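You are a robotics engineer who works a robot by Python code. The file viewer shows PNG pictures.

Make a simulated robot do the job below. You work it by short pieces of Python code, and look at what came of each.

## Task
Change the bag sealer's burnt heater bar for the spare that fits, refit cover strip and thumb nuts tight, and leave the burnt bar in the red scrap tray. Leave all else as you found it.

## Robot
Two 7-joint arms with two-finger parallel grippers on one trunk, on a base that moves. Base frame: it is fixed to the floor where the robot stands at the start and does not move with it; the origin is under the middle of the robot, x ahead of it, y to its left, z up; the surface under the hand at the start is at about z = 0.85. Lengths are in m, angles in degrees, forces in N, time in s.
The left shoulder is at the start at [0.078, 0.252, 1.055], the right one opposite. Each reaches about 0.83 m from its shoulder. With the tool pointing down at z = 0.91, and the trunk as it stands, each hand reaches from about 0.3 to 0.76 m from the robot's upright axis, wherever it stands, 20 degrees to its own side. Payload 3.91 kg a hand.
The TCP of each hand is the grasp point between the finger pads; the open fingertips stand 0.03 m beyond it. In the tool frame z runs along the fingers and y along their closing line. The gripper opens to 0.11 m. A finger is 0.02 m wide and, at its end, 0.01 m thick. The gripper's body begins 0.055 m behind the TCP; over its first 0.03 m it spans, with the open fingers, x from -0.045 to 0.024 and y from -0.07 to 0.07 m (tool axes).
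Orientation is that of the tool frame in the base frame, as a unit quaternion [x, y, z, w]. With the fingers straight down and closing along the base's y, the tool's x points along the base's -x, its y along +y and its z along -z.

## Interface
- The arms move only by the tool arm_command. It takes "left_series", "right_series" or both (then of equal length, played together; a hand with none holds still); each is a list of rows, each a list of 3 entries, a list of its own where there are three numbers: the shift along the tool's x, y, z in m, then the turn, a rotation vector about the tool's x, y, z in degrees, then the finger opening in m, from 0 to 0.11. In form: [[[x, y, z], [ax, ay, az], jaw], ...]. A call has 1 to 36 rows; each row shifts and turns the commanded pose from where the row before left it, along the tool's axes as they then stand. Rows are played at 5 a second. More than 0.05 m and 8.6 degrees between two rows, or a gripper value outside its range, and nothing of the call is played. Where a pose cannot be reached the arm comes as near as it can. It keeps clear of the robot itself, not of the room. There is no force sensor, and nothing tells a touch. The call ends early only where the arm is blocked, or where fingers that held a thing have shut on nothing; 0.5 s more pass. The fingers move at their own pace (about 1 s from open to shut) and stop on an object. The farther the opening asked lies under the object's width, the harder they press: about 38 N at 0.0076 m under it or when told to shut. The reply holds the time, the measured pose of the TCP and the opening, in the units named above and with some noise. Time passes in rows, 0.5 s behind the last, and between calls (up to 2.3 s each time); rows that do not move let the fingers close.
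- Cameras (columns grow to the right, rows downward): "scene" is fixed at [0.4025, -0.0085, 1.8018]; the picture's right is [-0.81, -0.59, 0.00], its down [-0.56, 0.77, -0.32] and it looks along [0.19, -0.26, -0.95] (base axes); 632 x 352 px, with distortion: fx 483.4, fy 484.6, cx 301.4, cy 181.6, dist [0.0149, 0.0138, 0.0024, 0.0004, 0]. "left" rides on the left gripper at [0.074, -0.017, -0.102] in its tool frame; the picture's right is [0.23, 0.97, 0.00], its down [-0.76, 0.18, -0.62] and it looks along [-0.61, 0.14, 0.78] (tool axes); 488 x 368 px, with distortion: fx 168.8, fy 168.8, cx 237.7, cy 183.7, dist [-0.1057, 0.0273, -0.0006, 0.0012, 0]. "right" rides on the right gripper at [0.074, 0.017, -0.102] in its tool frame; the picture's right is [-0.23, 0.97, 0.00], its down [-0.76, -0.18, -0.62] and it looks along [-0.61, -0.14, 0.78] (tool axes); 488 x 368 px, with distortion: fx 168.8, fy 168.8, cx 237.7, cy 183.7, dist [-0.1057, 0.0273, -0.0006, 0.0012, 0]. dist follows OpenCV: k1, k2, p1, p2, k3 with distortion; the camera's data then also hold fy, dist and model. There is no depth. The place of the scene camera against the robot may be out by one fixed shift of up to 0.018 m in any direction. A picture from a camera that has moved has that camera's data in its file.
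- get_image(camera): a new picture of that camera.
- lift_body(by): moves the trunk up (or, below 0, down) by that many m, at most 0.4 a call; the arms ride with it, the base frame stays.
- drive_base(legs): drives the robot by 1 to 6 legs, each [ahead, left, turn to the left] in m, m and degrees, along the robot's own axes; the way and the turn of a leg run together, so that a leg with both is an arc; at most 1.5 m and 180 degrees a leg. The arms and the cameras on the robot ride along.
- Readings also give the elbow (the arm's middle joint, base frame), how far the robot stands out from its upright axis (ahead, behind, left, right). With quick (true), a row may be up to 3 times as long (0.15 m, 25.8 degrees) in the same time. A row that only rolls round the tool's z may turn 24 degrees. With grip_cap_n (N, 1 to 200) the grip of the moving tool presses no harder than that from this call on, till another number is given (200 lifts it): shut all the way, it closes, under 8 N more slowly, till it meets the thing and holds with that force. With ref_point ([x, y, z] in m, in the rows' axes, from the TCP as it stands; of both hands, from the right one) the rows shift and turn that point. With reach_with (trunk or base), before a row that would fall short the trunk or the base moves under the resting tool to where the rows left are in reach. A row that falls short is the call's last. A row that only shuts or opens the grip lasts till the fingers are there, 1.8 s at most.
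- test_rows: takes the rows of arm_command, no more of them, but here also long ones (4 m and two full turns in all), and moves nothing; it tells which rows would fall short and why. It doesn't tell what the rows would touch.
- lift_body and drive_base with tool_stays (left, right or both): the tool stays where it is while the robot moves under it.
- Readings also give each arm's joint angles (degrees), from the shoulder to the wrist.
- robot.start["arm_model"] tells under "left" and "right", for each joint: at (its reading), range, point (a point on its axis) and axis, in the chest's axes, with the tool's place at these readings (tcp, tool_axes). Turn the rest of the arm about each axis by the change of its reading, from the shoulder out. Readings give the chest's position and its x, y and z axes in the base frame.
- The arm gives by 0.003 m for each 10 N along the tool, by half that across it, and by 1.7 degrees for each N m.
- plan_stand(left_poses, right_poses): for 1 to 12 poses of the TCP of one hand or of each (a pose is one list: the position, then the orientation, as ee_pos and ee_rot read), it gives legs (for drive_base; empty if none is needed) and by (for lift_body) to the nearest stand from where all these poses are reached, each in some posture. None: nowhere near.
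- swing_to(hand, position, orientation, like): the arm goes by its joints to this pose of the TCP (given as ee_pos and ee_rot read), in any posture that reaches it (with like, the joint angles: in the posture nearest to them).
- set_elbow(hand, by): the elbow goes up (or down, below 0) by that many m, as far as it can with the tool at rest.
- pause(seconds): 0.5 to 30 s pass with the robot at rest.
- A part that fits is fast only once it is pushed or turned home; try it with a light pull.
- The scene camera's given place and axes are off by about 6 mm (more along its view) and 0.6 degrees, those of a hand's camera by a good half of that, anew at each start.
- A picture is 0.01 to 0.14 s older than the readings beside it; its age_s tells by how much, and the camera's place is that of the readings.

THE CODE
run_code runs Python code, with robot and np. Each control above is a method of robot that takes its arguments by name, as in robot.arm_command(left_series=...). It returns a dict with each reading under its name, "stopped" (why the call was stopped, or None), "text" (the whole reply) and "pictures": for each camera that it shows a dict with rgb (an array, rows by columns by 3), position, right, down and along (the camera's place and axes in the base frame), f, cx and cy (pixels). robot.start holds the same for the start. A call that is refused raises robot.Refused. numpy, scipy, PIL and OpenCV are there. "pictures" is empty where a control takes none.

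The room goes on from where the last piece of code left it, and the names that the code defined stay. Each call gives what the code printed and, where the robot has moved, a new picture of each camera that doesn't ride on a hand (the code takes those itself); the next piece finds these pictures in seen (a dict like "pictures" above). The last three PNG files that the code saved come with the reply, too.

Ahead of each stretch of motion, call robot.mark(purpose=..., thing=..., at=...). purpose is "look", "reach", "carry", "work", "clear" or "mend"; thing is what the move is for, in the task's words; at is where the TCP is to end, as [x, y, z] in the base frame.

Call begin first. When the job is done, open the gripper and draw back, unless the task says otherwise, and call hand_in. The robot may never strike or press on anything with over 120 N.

Request:
begin()

```text
The code runs in /workdir/runs/start0.
time: 0.0
left_ee_pos: [0.4789, -0.0074, 1.0893]
left_ee_rot: [-0.001, 1.0, 0.0, 0.0]
left_finger_gap: 0.11
left_joint angles: [137.5, 6.4, -69.7, 80.5, -77.9, 113.5, -100.6]
left_elbow: [0.3982, 0.2602, 1.15]
right_ee_pos: [0.2723, -0.4182, 1.1632]
right_ee_rot: [0.001, 1.0, 0.001, 0.001]
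right_finger_gap: 0.11
right_joint angles: [63.2, 126.5, 5.1, 115.5, 137.7, -106.8, 24.4]
right_elbow: [0.0027, -0.5212, 1.242]
trunk travel left (down, up): [-0.318, 0.196]
robot x, y, heading: [0.0006, 0.0012, -0.0]
stands out: [0.524, 0.313, 0.332, 0.597]
chest position: [0.0603, 0.0006, 1.0664]
chest axes: [[0.842, 0.0, -0.5395], [0.0, 1.0, 0.0], [0.5395, 0.0, 0.842]]
at 0 s; pictures: scene
```

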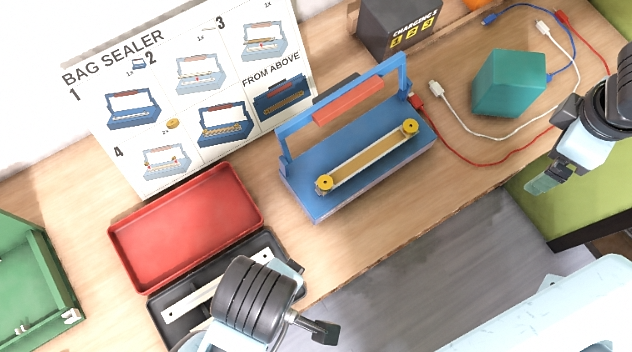

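```python
from PIL import Image
import cv2, json
print(robot.start.keys())
print({k:v for k,v in robot.start.items() if k not in('pictures',)})
def grab(c):
    r=robot.get_image(camera=c); return r['pictures'][c]
def save(p,name,s=2,crop=None):
    im=p['rgb'] if isinstance(p,dict) else p
    if crop: im=im[crop[1]:crop[3],crop[0]:crop[2]]
    Image.fromarray(np.ascontiguousarray(im)).resize((int(im.shape[1]*s),int(im.shape[0]*s)),Image.LANCZOS).save(name)
S0=grab('scene');L0=grab('left');R0=grab('right')
print({k:v for k,v in S0.items() if k!='rgb'})
print({k:v for k,v in L0.items() if k!='rgb'})
save(S0,'s.png',3);save(L0,'l.png',3);save(R0,'r.png',3)
```

```text
dict_keys(['stopped', 'text', 'time', 'left_ee_pos', 'left_ee_rot', 'left_finger_gap', 'left_joint angles', 'left_elbow', 'right_ee_pos', 'right_ee_rot', 'right_finger_gap', 'right_joint angles', 'right_elbow', 'trunk travel left (down, up)', 'robot x, y, heading', 'stands out', 'chest position', 'chest axes', 'pictures', 'arm_model'])
{'stopped': None, 'text': 'time: 0.0\nleft_ee_pos: [0.4789, -0.0074, 1.0893]\nleft_ee_rot: [-0.001, 1.0, 0.0, 0.0]\nleft_finger_gap: 0.11\nleft_joint angles: [137.5, 6.4, -69.7, 80.5, -77.9, 113.5, -100.6]\nleft_elbow: [0.3982, 0.2602, 1.15]\nright_ee_pos: [0.2723, -0.4182, 1.1632]\nright_ee_rot: [0.001, 1.0, 0.001, 0.001]\nright_finger_gap: 0.11\nright_joint angles: [63.2, 126.5, 5.1, 115.5, 137.7, -106.8, 24.4]\nright_elbow: [0.0027, -0.5212, 1.242]\ntrunk travel left (down, up): [-0.318, 0.196]\nrobot x, y, heading: [0.0006, 0.0012, -0.0]\nstands out: [0.524, 0.313, 0.332, 0.597]\nchest position: [0.0603, 0.0006, 1.0664]\nchest axes: [[0.842, 0.0, -0.5395], [0.0, 1.0, 0.0], [0.5395, 0.0, 0.842]]', 'time': 0.0, 'left_ee_pos': [0.4789, -0.0074, 1.0893], 'left_ee_rot': [-0.001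, 1.0, 0.0, 0.0], 'left_finger_gap': 0.11, 'left_joint angles': [137.5, 6.4, -69.7, 80.5, -77.9, 113.5, -100.6], 'left_elbow': [0.3982, 0.2602, 1.15], 'right_ee_pos': [0.2723, -0.4182, 1.1632], 'right_ee_rot': [0.001, 1.0, 0.001, 0.001], 'right_finger_gap': 0.11, 'right_joint angles': [63.2, 126.5, 5.1, 115.5, 137.7, -106.8, 24.4], 'right_elbow': [0.0027, -0.5212, 1.242], 'trunk travel left (down, up)': [-0.318, 0.196], 'robot x, y, heading': [0.0006, 0.0012, -0.0], 'stands out': [0.524, 0.313, 0.332, 0.597], 'chest position': [0.0603, 0.0006, 1.0664], 'chest axes': [[0.842, 0.0, -0.5395], [0.0, 1.0, 0.0], [0.5395, 0.0, 0.842]], 'arm_model': {'left': {'at': [137.51, 6.37, -69.72, 80.48, -77.94, 113.5, -100.65], 'range': [[-66.0, 170.0], [-23.0, 147.0], [-147.0, 147.0], [2.0, 144.0], [-164.0, 164.0], [-115.0, 115.0], [-172.0, 172.0]], 'point': [[0.02, 0.182, 0.0], [0.02, 0.252, 0.0], [0.087, 0.2631, 0.0732], [0.2378, 0.261, 0.2532], [0.2516, 0.1803, 0.3154], [0.2366, -0.0079, 0.4048], [0.2663, -0.0079, 0.3585]], 'axis': [[0.0, -1.0, 0.0], [-0.7374, 0.0, 0.6754], [-0.6713, -0.111, -0.7329], [0.7177, -0.3444, -0.6052], [0.0716, 0.901, -0.4278], [0.8273, 0.1859, 0.5301], [-0.5395, 0.0001, 0.842]], 'slides': [False, False, False, False, False, False, False], 'tcp': [0.3391, -0.0079, 0.2448], 'tool_axes': [[-0.842, -0.0012, -0.5395], [-0.0009, 1.0, -0.0007], [0.5395, -0.0001, -0.842]]}, 'right': {'at': [63.18, 126.5, 5.1, 115.53, 137.65, -106.79, 24.42], 'range': [[-66.0, 170.0], [-23.0, 147.0], [-147.0, 147.0], [2.0, 144.0], [-164.0, 164.0], [-115.0, 115.0], [-172.0, 172.0]], 'point': [[0.02, -0.182, 0.0], [0.02, -0.252, 0.0], [-0.033, -0.3323, 0.0268], [-0.1451, -0.518, 0.1169], [-0.0978, -0.5003, 0.2065], [0.0227, -0.4179, 0.3559], [0.0525, -0.4179, 0.3097]], 'axis': [[0.0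, -1.0, 0.0], [-0.4511, 0.0, -0.8925], [-0.5308, -0.8039, 0.2683], [-0.7547, 0.5924, 0.2819], [0.5767, 0.3942, 0.7156], [0.3471, -0.9111, 0.2222], [0.5416, 0.0013, -0.8407]], 'slides': [False, False, False, False, False, False, False], 'tcp': [0.1256, -0.4177, 0.1962], 'tool_axes': [[-0.8407, 0.0014, -0.5416], [0.0005, 1.0, 0.0018], [0.5416, 0.0013, -0.8407]]}}}
{'position': array([ 0.4025, -0.0085,  1.8018]), 'right': array([-0.8084, -0.5887,  0.    ]), 'down': array([-0.5583,  0.7666, -0.3172]), 'along': array([ 0.1867, -0.2564, -0.9484]), 'f': 483.4, 'cx': 301.4, 'cy': 181.6, 'fy': 484.6, 'dist': array([0.0149, 0.0138, 0.0024, 0.0004, 0.    ]), 'model': 'radial', 'age_s': 0.081}
{'position': array([ 0.4052, -0.0263,  1.1898]), 'right': array([-2.279e-01,  9.737e-01, -1.000e-04]), 'down': array([0.7617, 0.1783, 0.6229]), 'along': array([ 0.6066,  0.1419, -0.7823]), 'f': 168.8, 'cx': 237.7, 'cy': 183.7, 'fy': 168.8, 'dist': array([-0.1057,  0.0273, -0.0006,  0.0012,  0.    ]), 'model': 'radial', 'age_s': 0.104}
at 0 s; pictures: s.png, l.png, r.png
```

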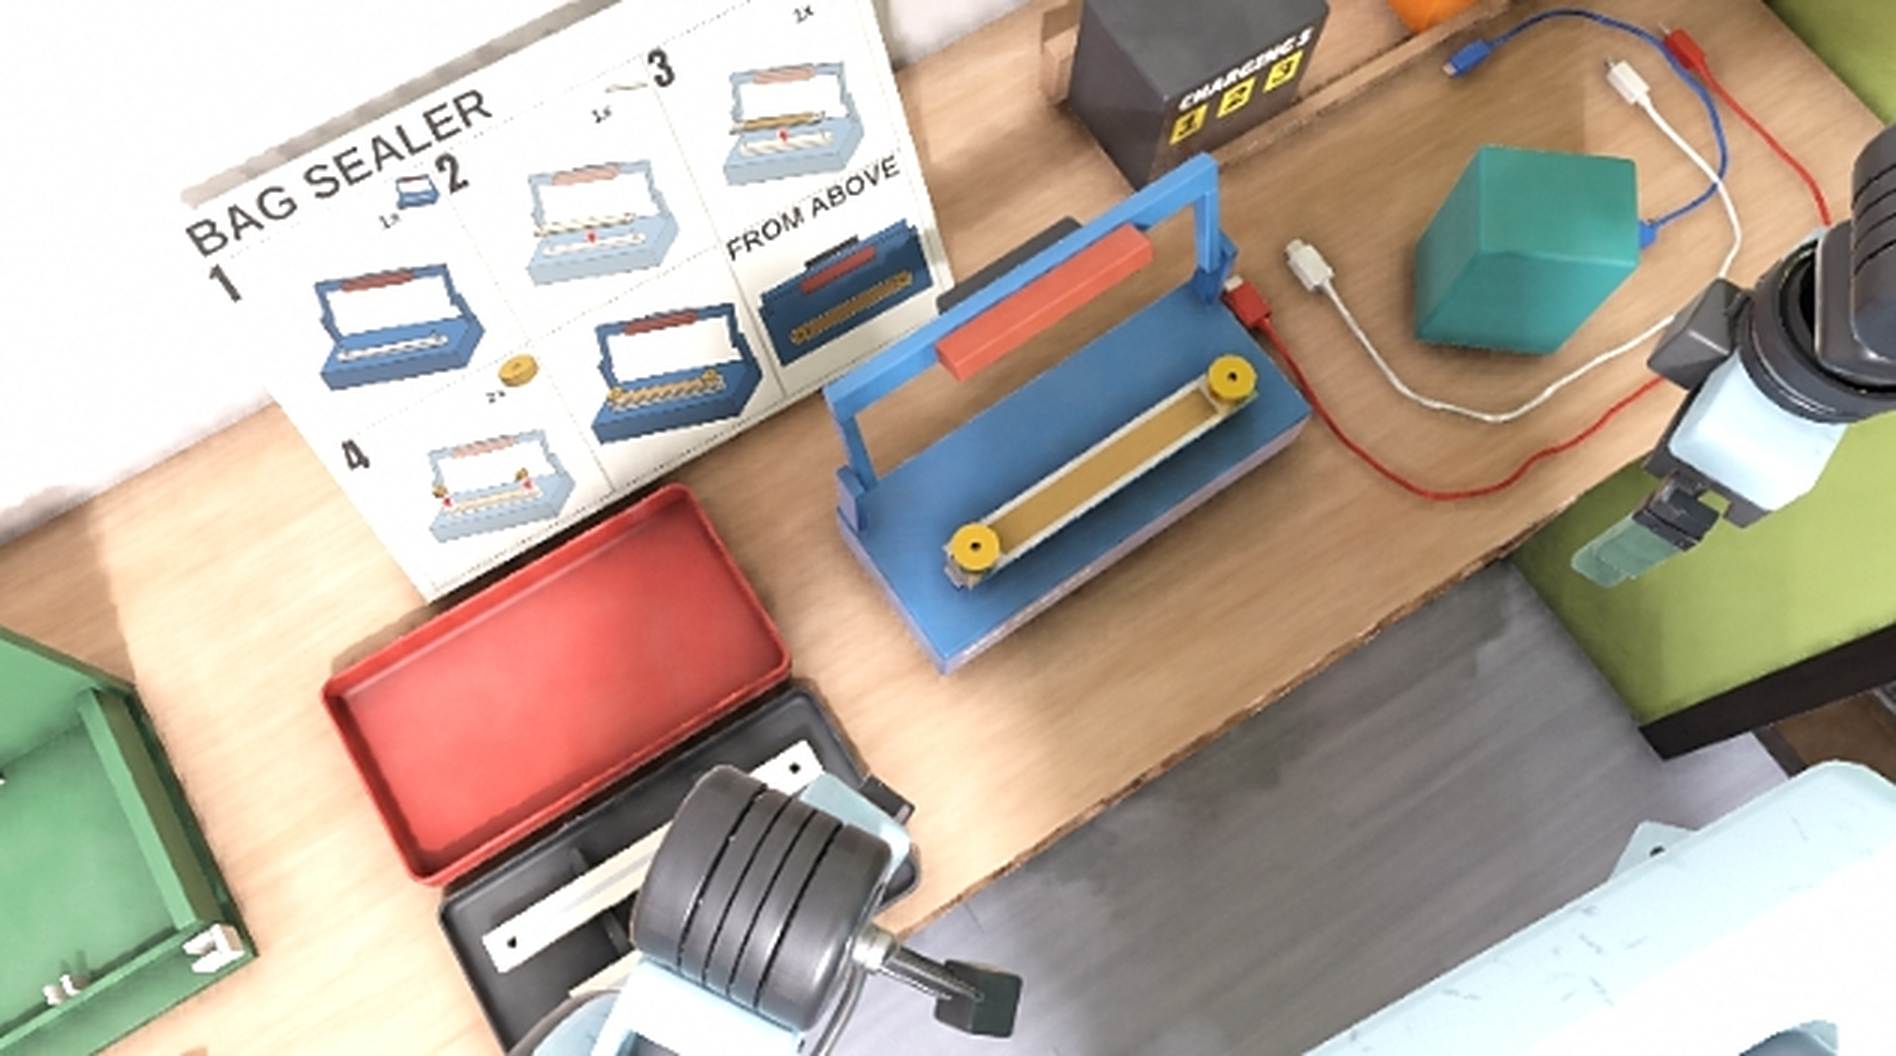

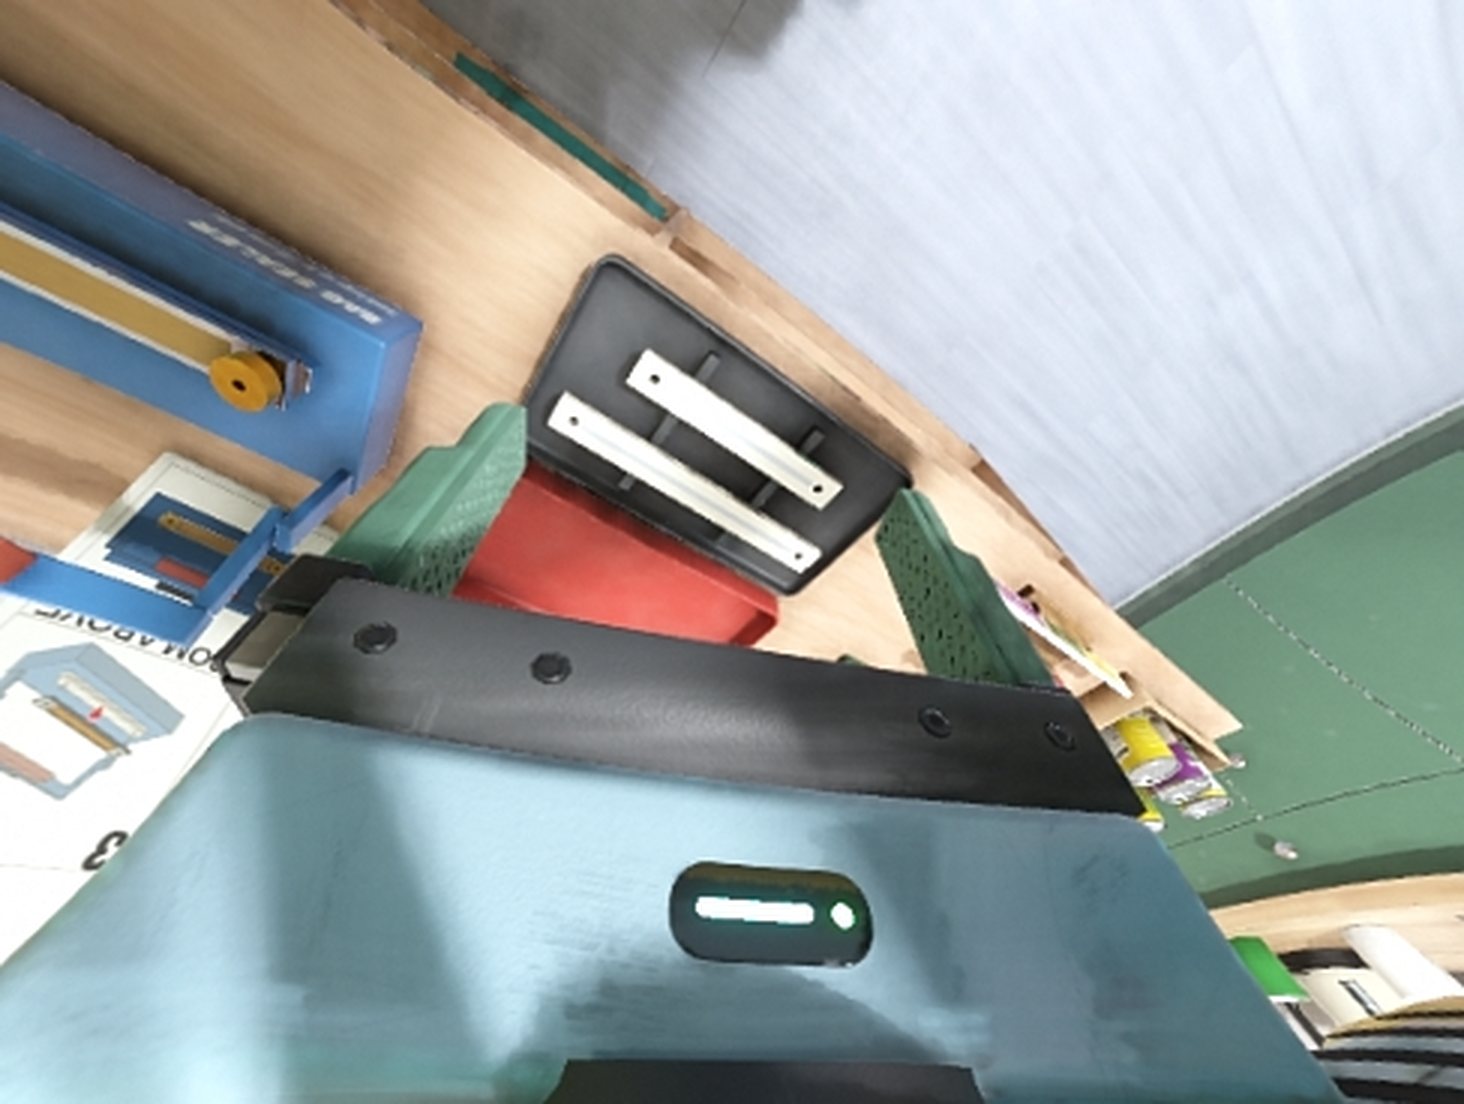

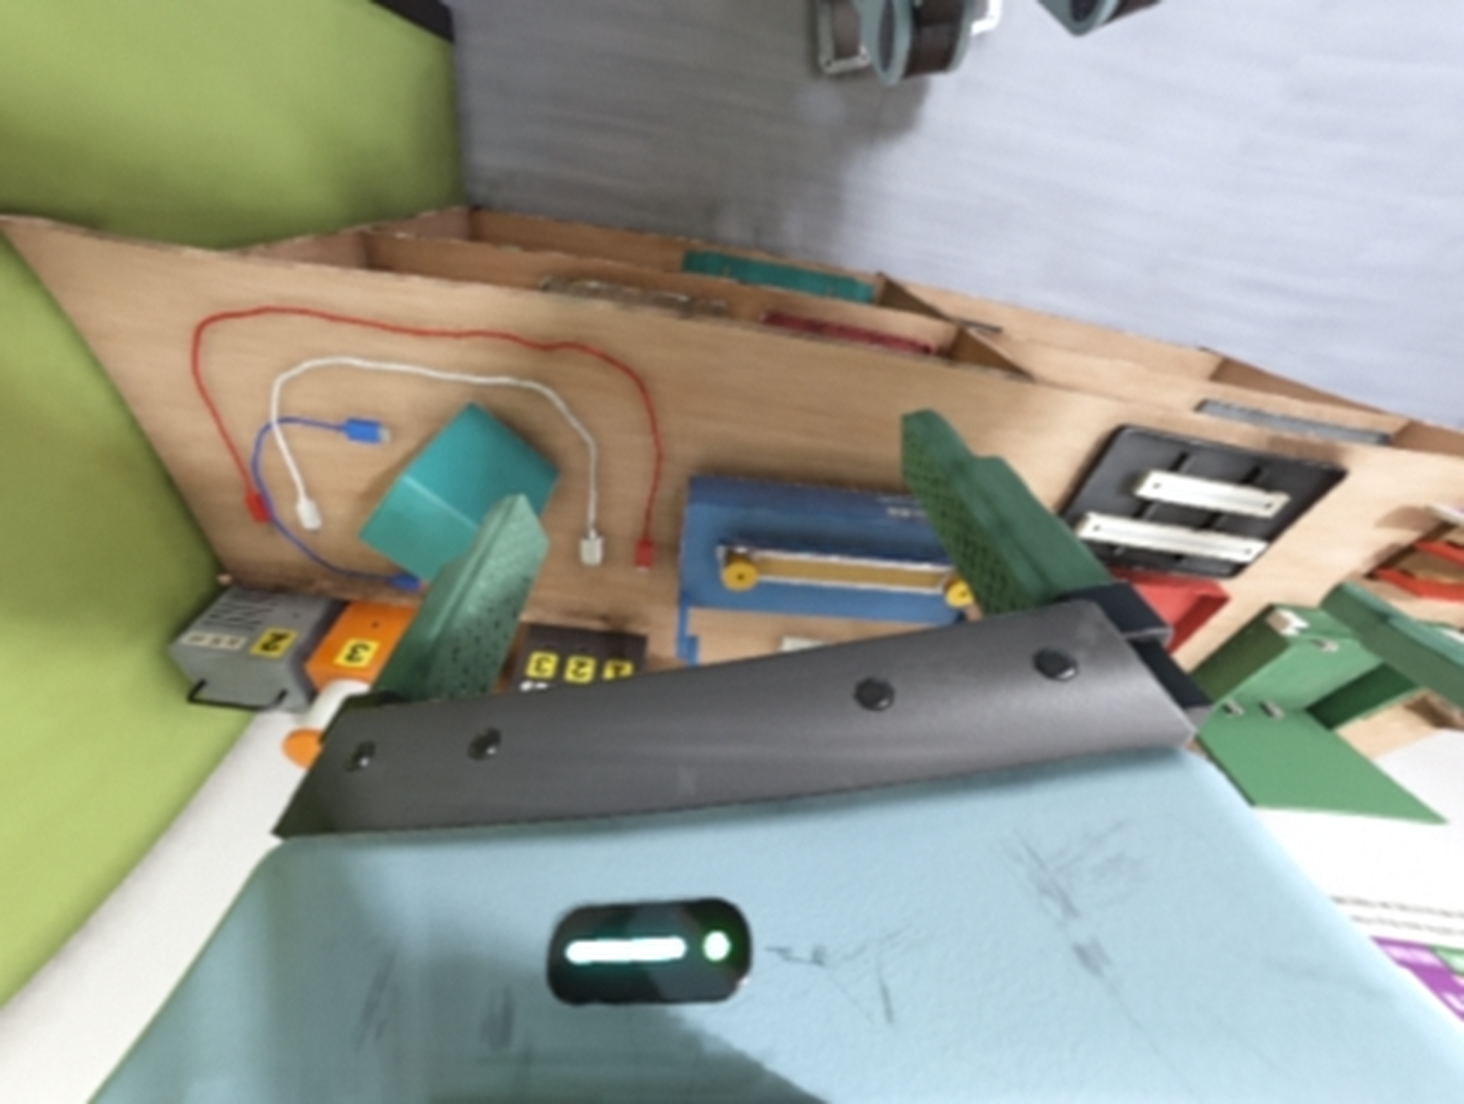

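```python
def grabavg(c,n=6):
    ps=[grab(c) for _ in range(n)]
    p=dict(ps[-1]); p['rgb']=np.mean([q['rgb'].astype(float) for q in ps],0).round().astype(np.uint8)
    for k in ('position','right','down','along'): p[k]=np.mean([q[k] for q in ps],0)
    return p
S0=grabavg('scene');L0=grabavg('left');R0=grabavg('right')
save(S0,'s.png',7,(55,0,325,205));save(S0,'l.png',9,(270,45,445,230));save(L0,'r.png',6,(0,40,310,220))
```

```text
at 0 s; pictures: s.png, l.png, r.png
```

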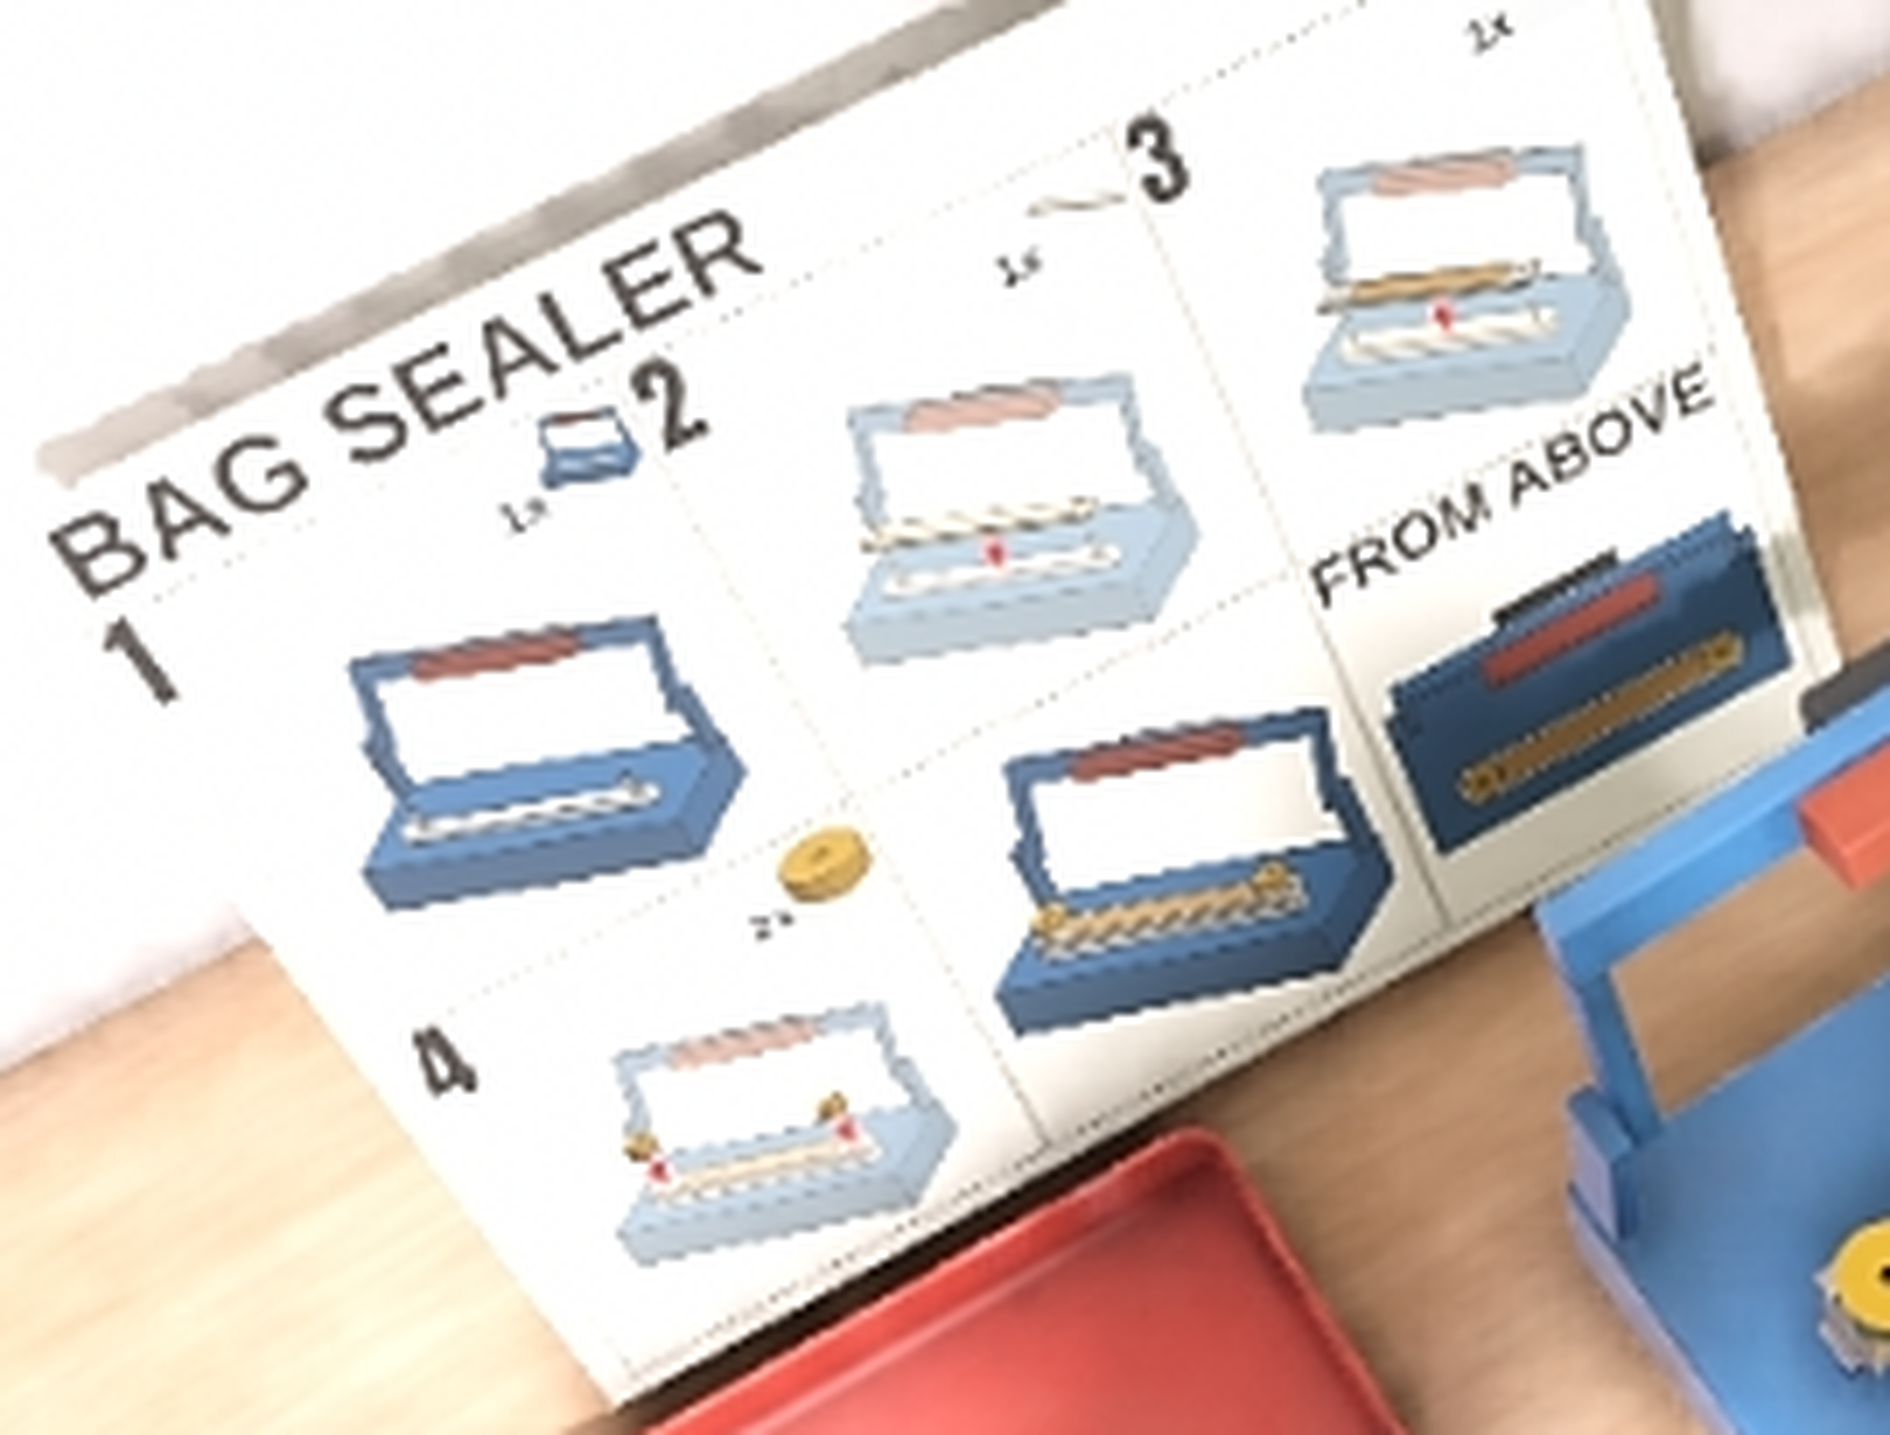

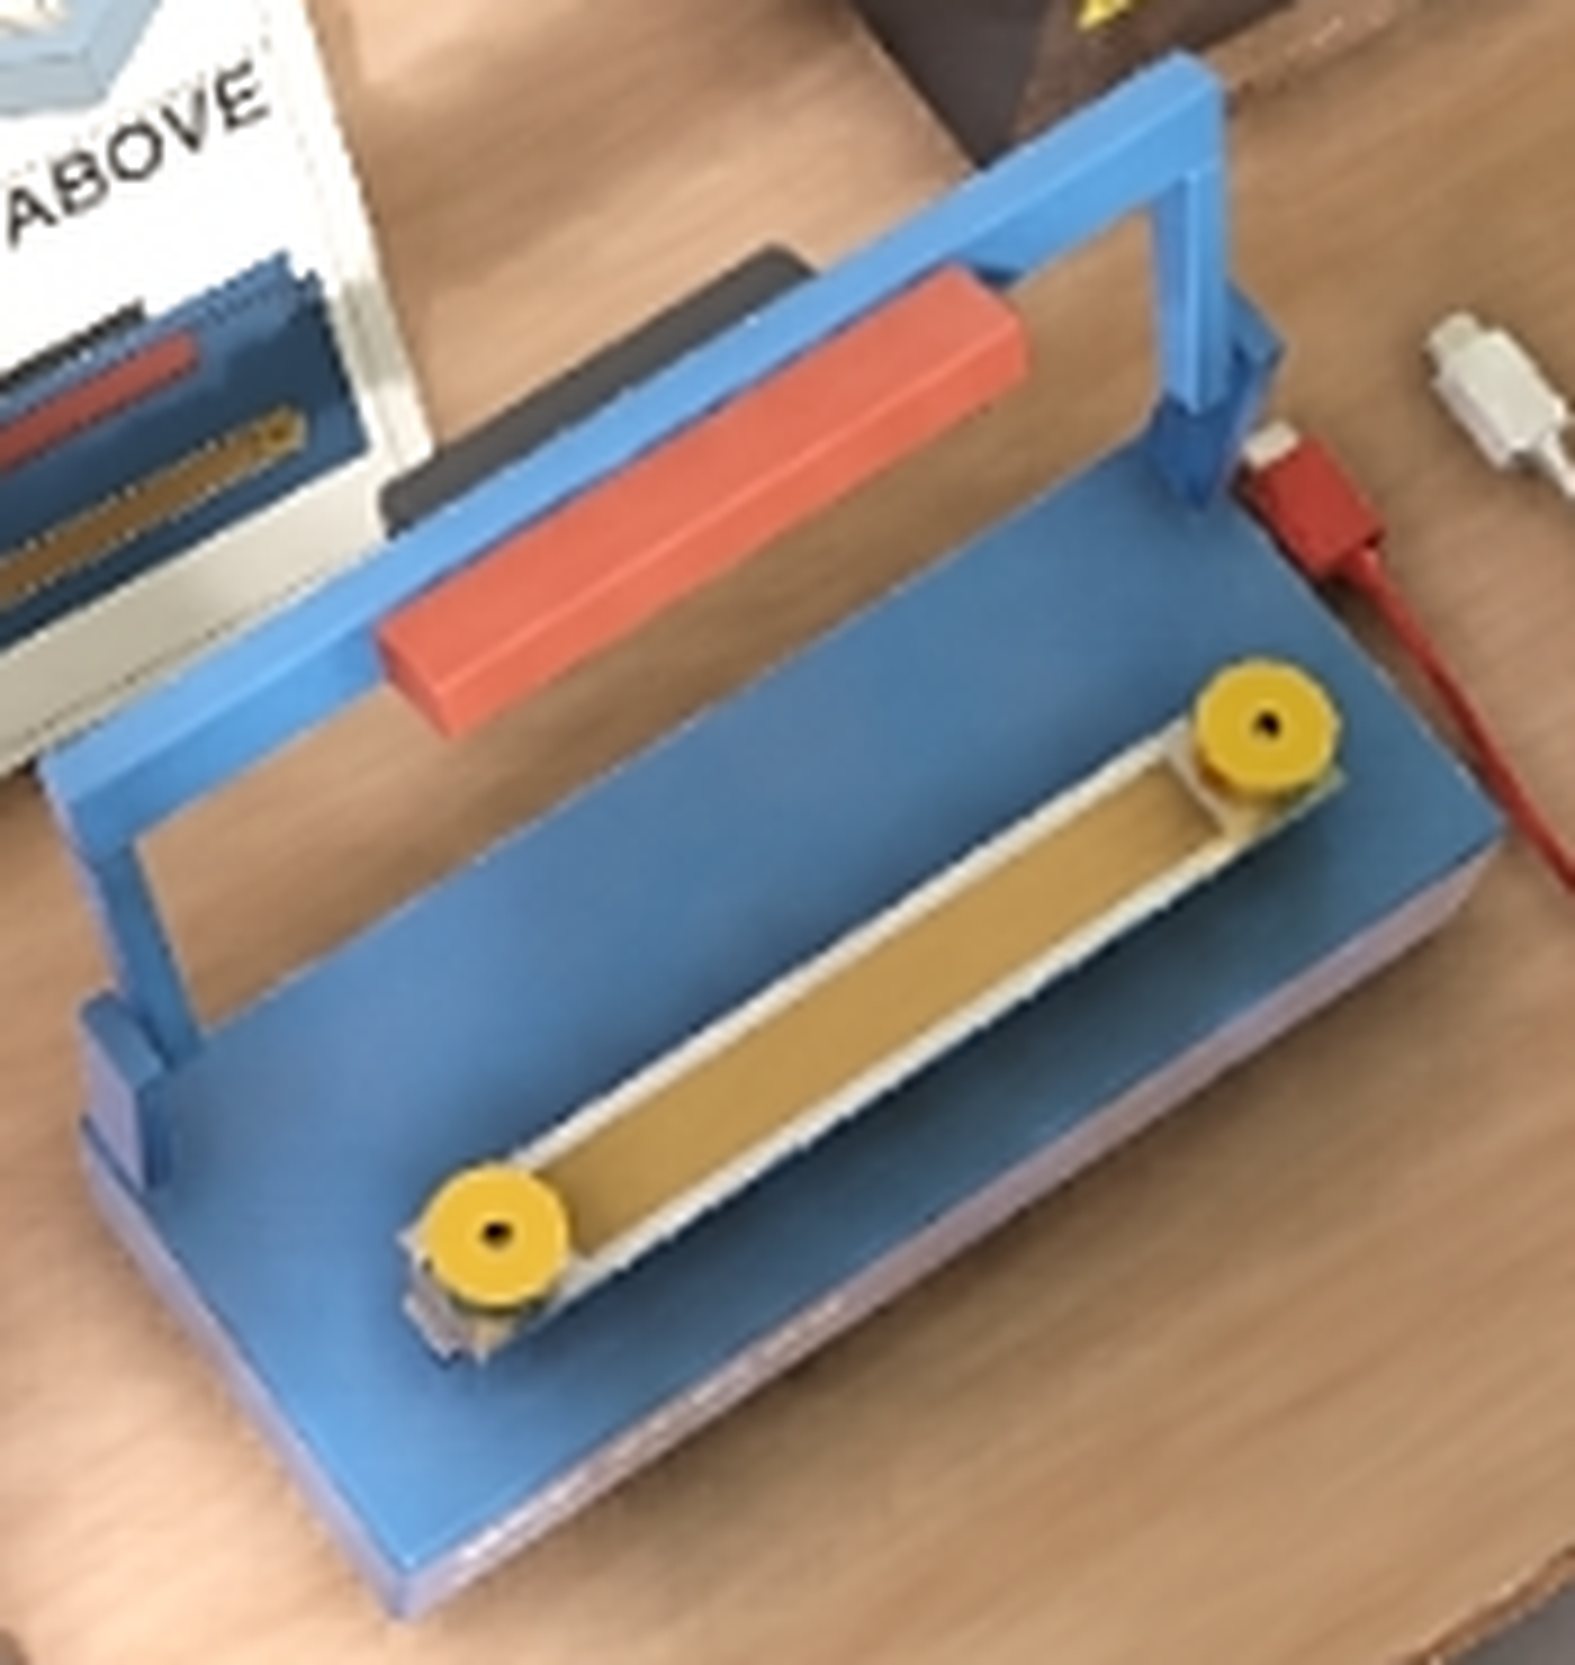

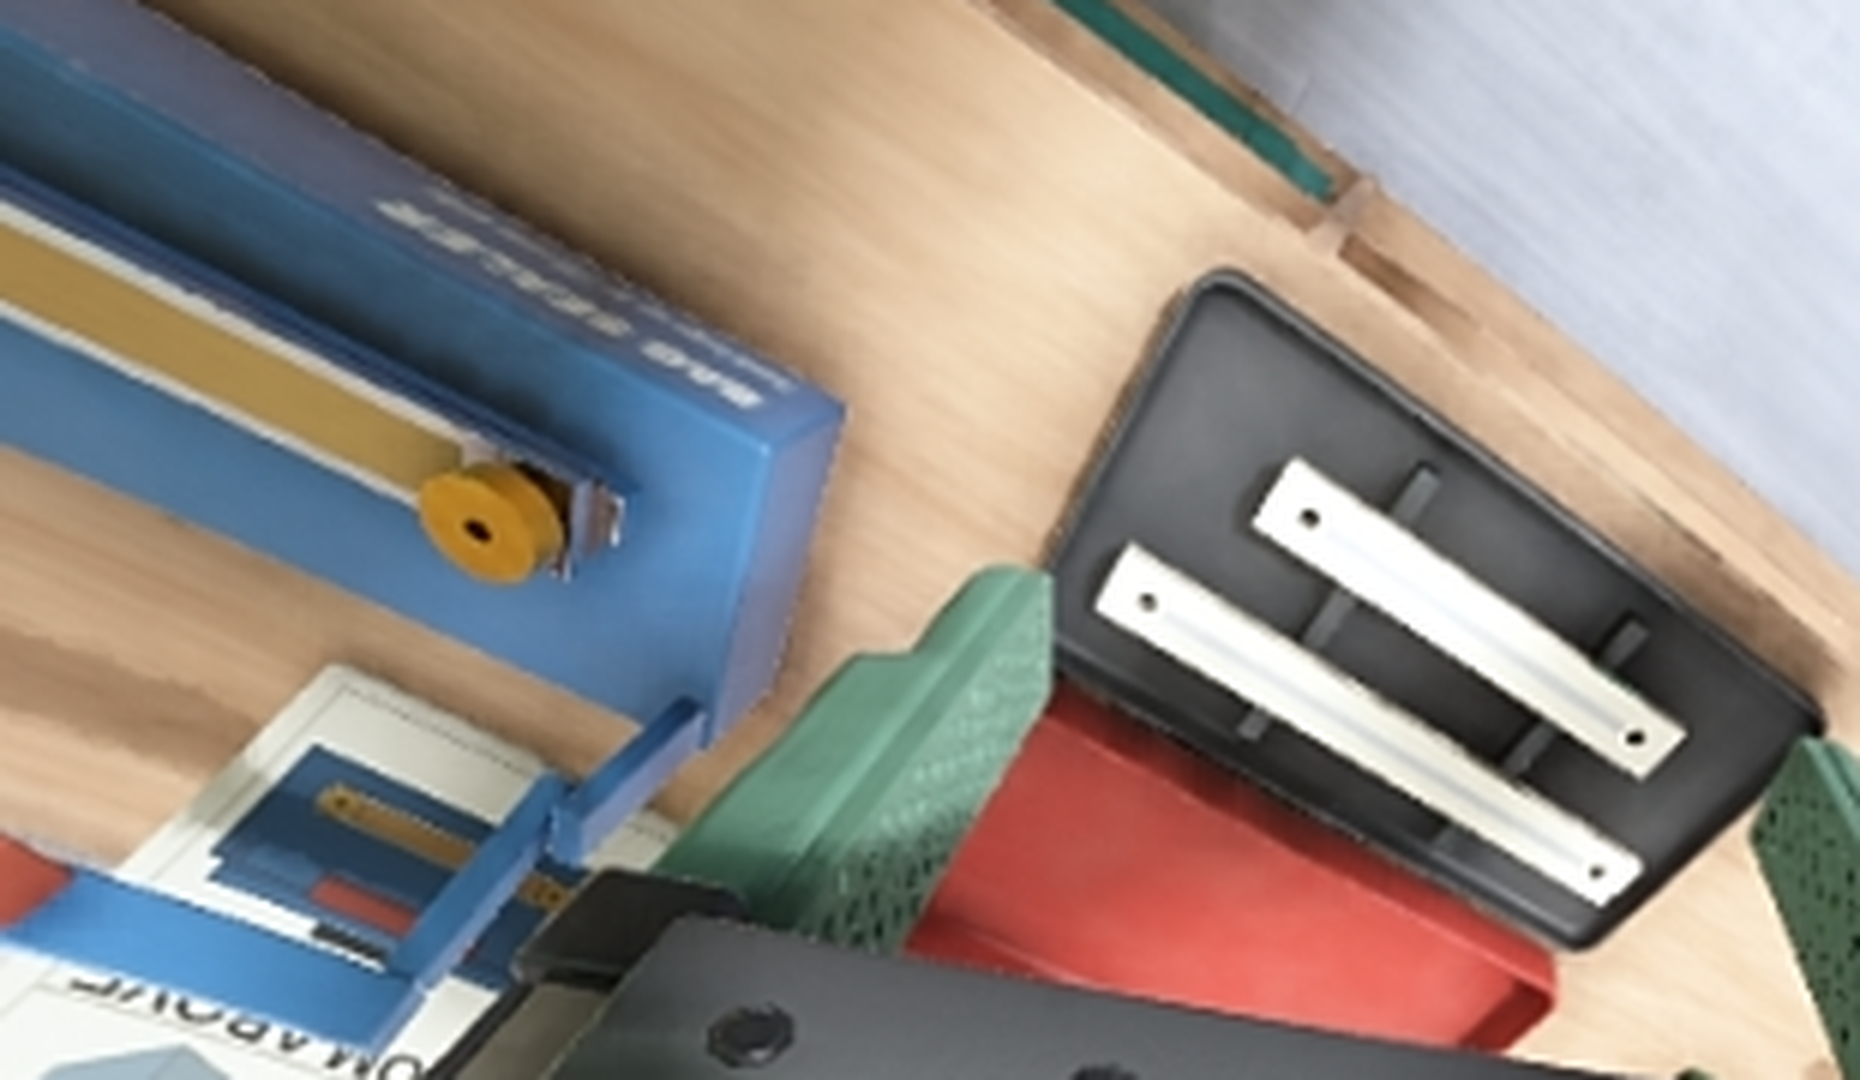

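```python
from scipy.spatial.transform import Rotation as Rot
np.set_printoptions(precision=4,suppress=True,linewidth=160)
def Kof(p): return np.array([[p['f'],0,p['cx']],[0,p.get('fy',p['f']),p['cy']],[0,0,1.]])
def Rof(p):
    M=np.stack([p['right'],p['down'],p['along']],1); u,s,vt=np.linalg.svd(M); return u@vt
def ray(p,uv):
    n=cv2.undistortPointsIter(np.array([[uv]],float),Kof(p),np.array(p['dist'],float),None,None,(3,100,1e-10))[0,0]
    d=Rof(p)@np.array([n[0],n[1],1]); return np.array(p['position']),d/np.linalg.norm(d)
def onz(p,uv,z):
    o,d=ray(p,uv); return o+d*(z-o[2])/d[2]
def proj(p,X):
    X=np.atleast_2d(np.array(X,float)); c=(X-p['position'])@Rof(p)
    return cv2.projectPoints(c,np.zeros(3),np.zeros(3),Kof(p),np.array(p['dist'],float))[0][:,0]
def tri(obs):
    A=np.zeros((3,3));b=np.zeros(3);rs=[ray(p,uv) for p,uv in obs]
    for o,d in rs:
        M=np.eye(3)-np.outer(d,d);A+=M;b+=M@o
    X=np.linalg.solve(A,b)
    return X,[round(float(np.linalg.norm(np.cross(X-o,d))),4) for o,d in rs]
def cp(x,y,s,x0=0,y0=0): return ((x+.5)/s-.5+x0,(y+.5)/s-.5+y0)
sA=cp(497,1232,9,270,45); sB=cp(1267,724,9,270,45)
lA=cp(478,529,6,0,40); rB=cp(740,576,3); rA=cp(960,594,3)
print('A',tri([(S0,sA),(L0,lA)]),tri([(S0,sA),(R0,rA)]),tri([(L0,lA),(R0,rA)]))
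print('B',tri([(S0,sB),(R0,rB)]))
print('h1',tri([(S0,cp(795,768,3)),(L0,cp(1148,601,6,0,40))]))
print('h2',tri([(S0,cp(513,942,3)),(L0,cp(1596,872,6,0,40))]))
for z in (0.86,0.87,0.88):
    q=[onz(L0,cp(*u,6,0,40),z) for u in [(1148,601),(1596,872),(1310,517),(1635,737)]]
    print(z,q,np.linalg.norm(q[0]-q[1]),np.linalg.norm(q[2]-q[3]))
print('corner top',tri([(S0,cp(410,1570,9,270,45)),(L0,cp(770,448,6,0,40))]))
print('corner bot',tri([(S0,cp(402,1622,9,270,45)),(L0,cp(846,405,6,0,40))]))
print('handle',tri([(S0,cp(42,765,9,270,45)),(L0,cp(385,1045,6,0,40))]))
for z in (0.92,0.93,0.94): print(z,onz(S0,sA,z),onz(S0,sB,z),np.linalg.norm(onz(S0,sA,z)-onz(S0,sB,z)))
save(R0,'r.png',7,(210,130,470,230))
```

```text
A (array([ 0.5433, -0.2658,  0.9337]), [0.0066, 0.0066]) (array([ 0.5338, -0.2621,  0.9555]), [0.001, 0.001]) (array([ 0.5455, -0.2555,  0.942 ]), [0.0013, 0.0013])
B (array([ 0.465 , -0.4445,  0.9629]), [0.0043, 0.0043])
h1 (array([ 0.5535, -0.0895,  0.8875]), [0.0061, 0.0061])
h2 (array([0.6244, 0.089 , 0.8935]), [0.0008, 0.0008])
0.86 [array([ 0.5687, -0.0888,  0.86  ]), array([0.6487, 0.1028, 0.86  ]), array([ 0.5269, -0.0382,  0.86  ]), array([0.5826, 0.0957, 0.86  ])] 0.2076569244358556 0.1450478535378675
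0.87 [array([ 0.5637, -0.0869,  0.87  ]), array([0.6414, 0.0989, 0.87  ]), array([ 0.5232, -0.0378,  0.87  ]), array([0.5773, 0.092 , 0.87  ])] 0.20136047433167564 0.14064979854884788
0.88 [array([ 0.5588, -0.085 ,  0.88  ]), array([0.634 , 0.0949, 0.88  ]), array([ 0.5195, -0.0375,  0.88  ]), array([0.5719, 0.0883, 0.88  ])] 0.19506402422749558 0.13625174355982825
corner top (array([ 0.5214, -0.2039,  0.8914]), [0.0076, 0.0076])
corner bot (array([ 0.5219, -0.2041,  0.8416]), [0.0075, 0.0075])
handle (array([ 0.6543, -0.2633,  1.026 ]), [0.006, 0.006])
0.92 [ 0.5399 -0.2736  0.92  ] [ 0.4702 -0.4716  0.92  ] 0.20987642018459476
0.93 [ 0.5384 -0.2706  0.93  ] [ 0.4694 -0.4663  0.93  ] 0.2074963292321725
0.94 [ 0.5368 -0.2676  0.94  ] [ 0.4686 -0.4611  0.94  ] 0.20511623827975026
at 0 s; pictures: r.png
```

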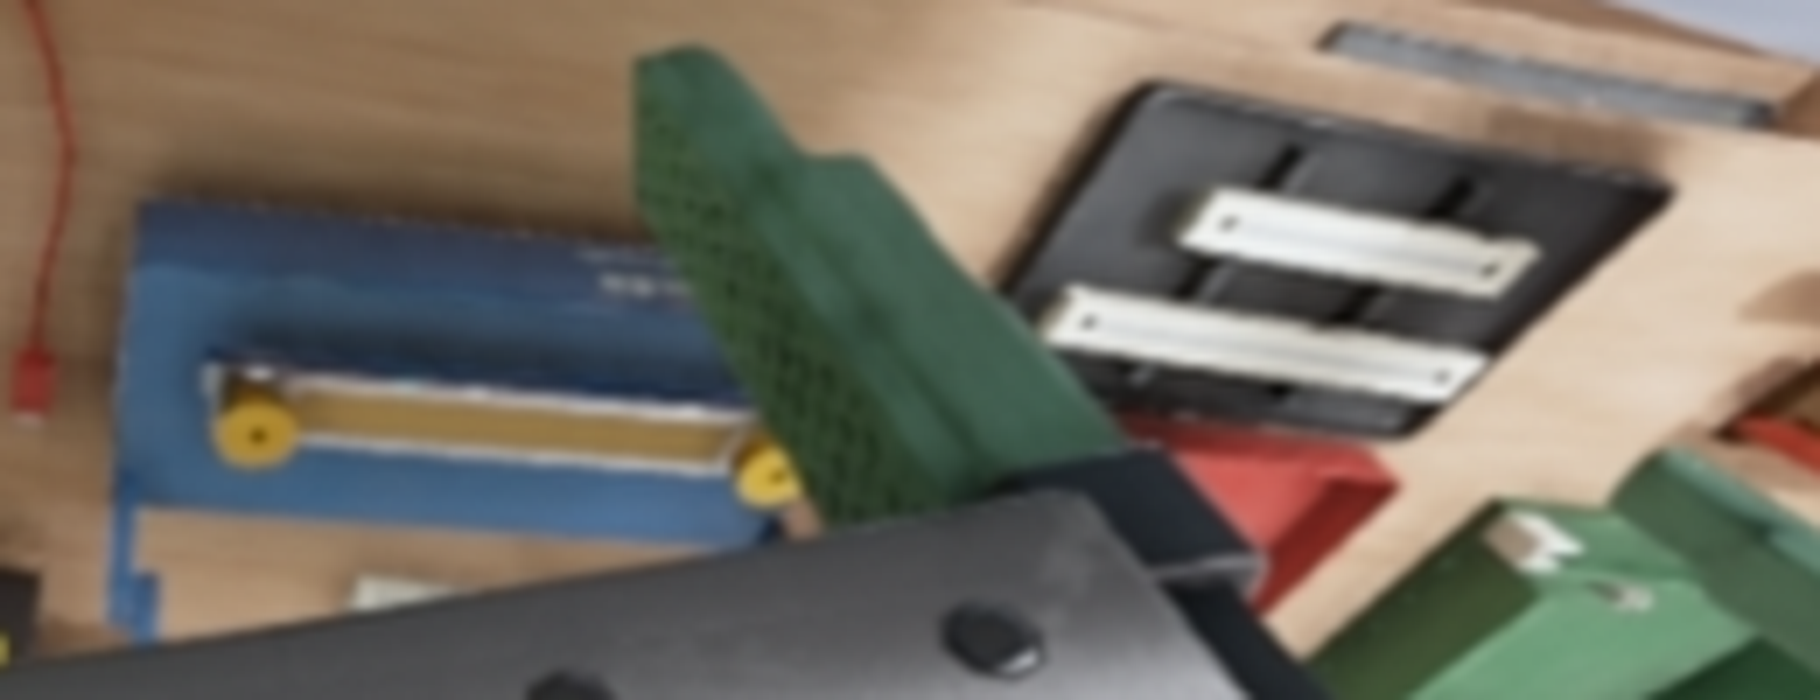

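```python
def ortho(p,z,xr,yr,res=0.001,grid=0.05):
    xs=np.arange(xr[1],xr[0],-res); ys=np.arange(yr[1],yr[0],-res)
    X,Y=np.meshgrid(xs,ys,indexing='ij')
    uv=proj(p,np.stack([X.ravel(),Y.ravel(),np.full(X.size,z)],1)).reshape(X.shape+(2,)).astype(np.float32)
    im=cv2.remap(p['rgb'],uv[...,0],uv[...,1],cv2.INTER_CUBIC).copy()
    if grid:
        ov=im.copy()
        for x in np.arange(np.ceil(xr[0]/grid)*grid,xr[1],grid):
            r=int(round((xr[1]-x)/res));cv2.line(ov,(0,r),(im.shape[1],r),(0,0,0),1);cv2.putText(im,'%.2f'%x,(2,r-2),0,0.5,(255,0,255),1);cv2.putText(ov,'%.2f'%x,(2,r-2),0,0.5,(255,0,255),1)
        for y in np.arange(np.ceil(yr[0]/grid)*grid,yr[1],grid):
            c=int(round((yr[1]-y)/res));cv2.line(ov,(c,0),(c,im.shape[0]),(0,0,0),1);cv2.putText(im,'%.2f'%y,(c+2,14),0,0.5,(255,0,255),1);cv2.putText(ov,'%.2f'%y,(c+2,14),0,0.5,(255,0,255),1)
        im=cv2.addWeighted(im,0.7,ov,0.3,0)
    return im
save(ortho(S0,0.85,(0.0,1.0),(-1.0,0.35),0.0008,0.1),'s.png',1)
def qyaw(yaw): return (Rot.from_euler('z',yaw,degrees=True)*Rot.from_quat([0,1,0,0])).as_quat()
def P(p,yaw): return list(map(float,p))+list(map(float,qyaw(yaw)))
A=np.array([0.545,-0.256,0.95]);B=np.array([0.477,-0.45,0.95]);C=(A+B)/2
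for nm,kw in [('right all',dict(right_poses=[P(A,-20),P(B,-20),P([0.6,0,0.89],-22),P([0.71,-0.04,0.89],-22)])),
 ('right nuts',dict(right_poses=[P(A,-20),P(B,-20),P(A,70),P(B,70),P(A,-110),P(B,-110)])),
 ('both',dict(right_poses=[P(A,-20),P(B,-20)],left_poses=[P(C,-20),P([0.6,0,0.89],-22),P([0.71,-0.04,0.89],-22)])),
 ('left all',dict(left_poses=[P(A,-20),P(B,-20),P([0.6,0,0.89],-22),P([0.71,-0.04,0.89],-22)]))]:
    print(nm,robot.plan_stand(**kw)['text'])
```

```text
right all legs: [[0.075, 0.075, 0.0], [0.0, 0.0, 15.0]]
by: 0.0
right nuts legs: []
by: 0.0
both legs: [[0.15, -0.075, 0.0], [0.0, 0.0, -30.0]]
by: 0.1
left all legs: [[0.075, -0.225, 0.0], [0.0, 0.0, -15.0]]
by: 0.0
at 0 s; pictures: scene, s.png
```

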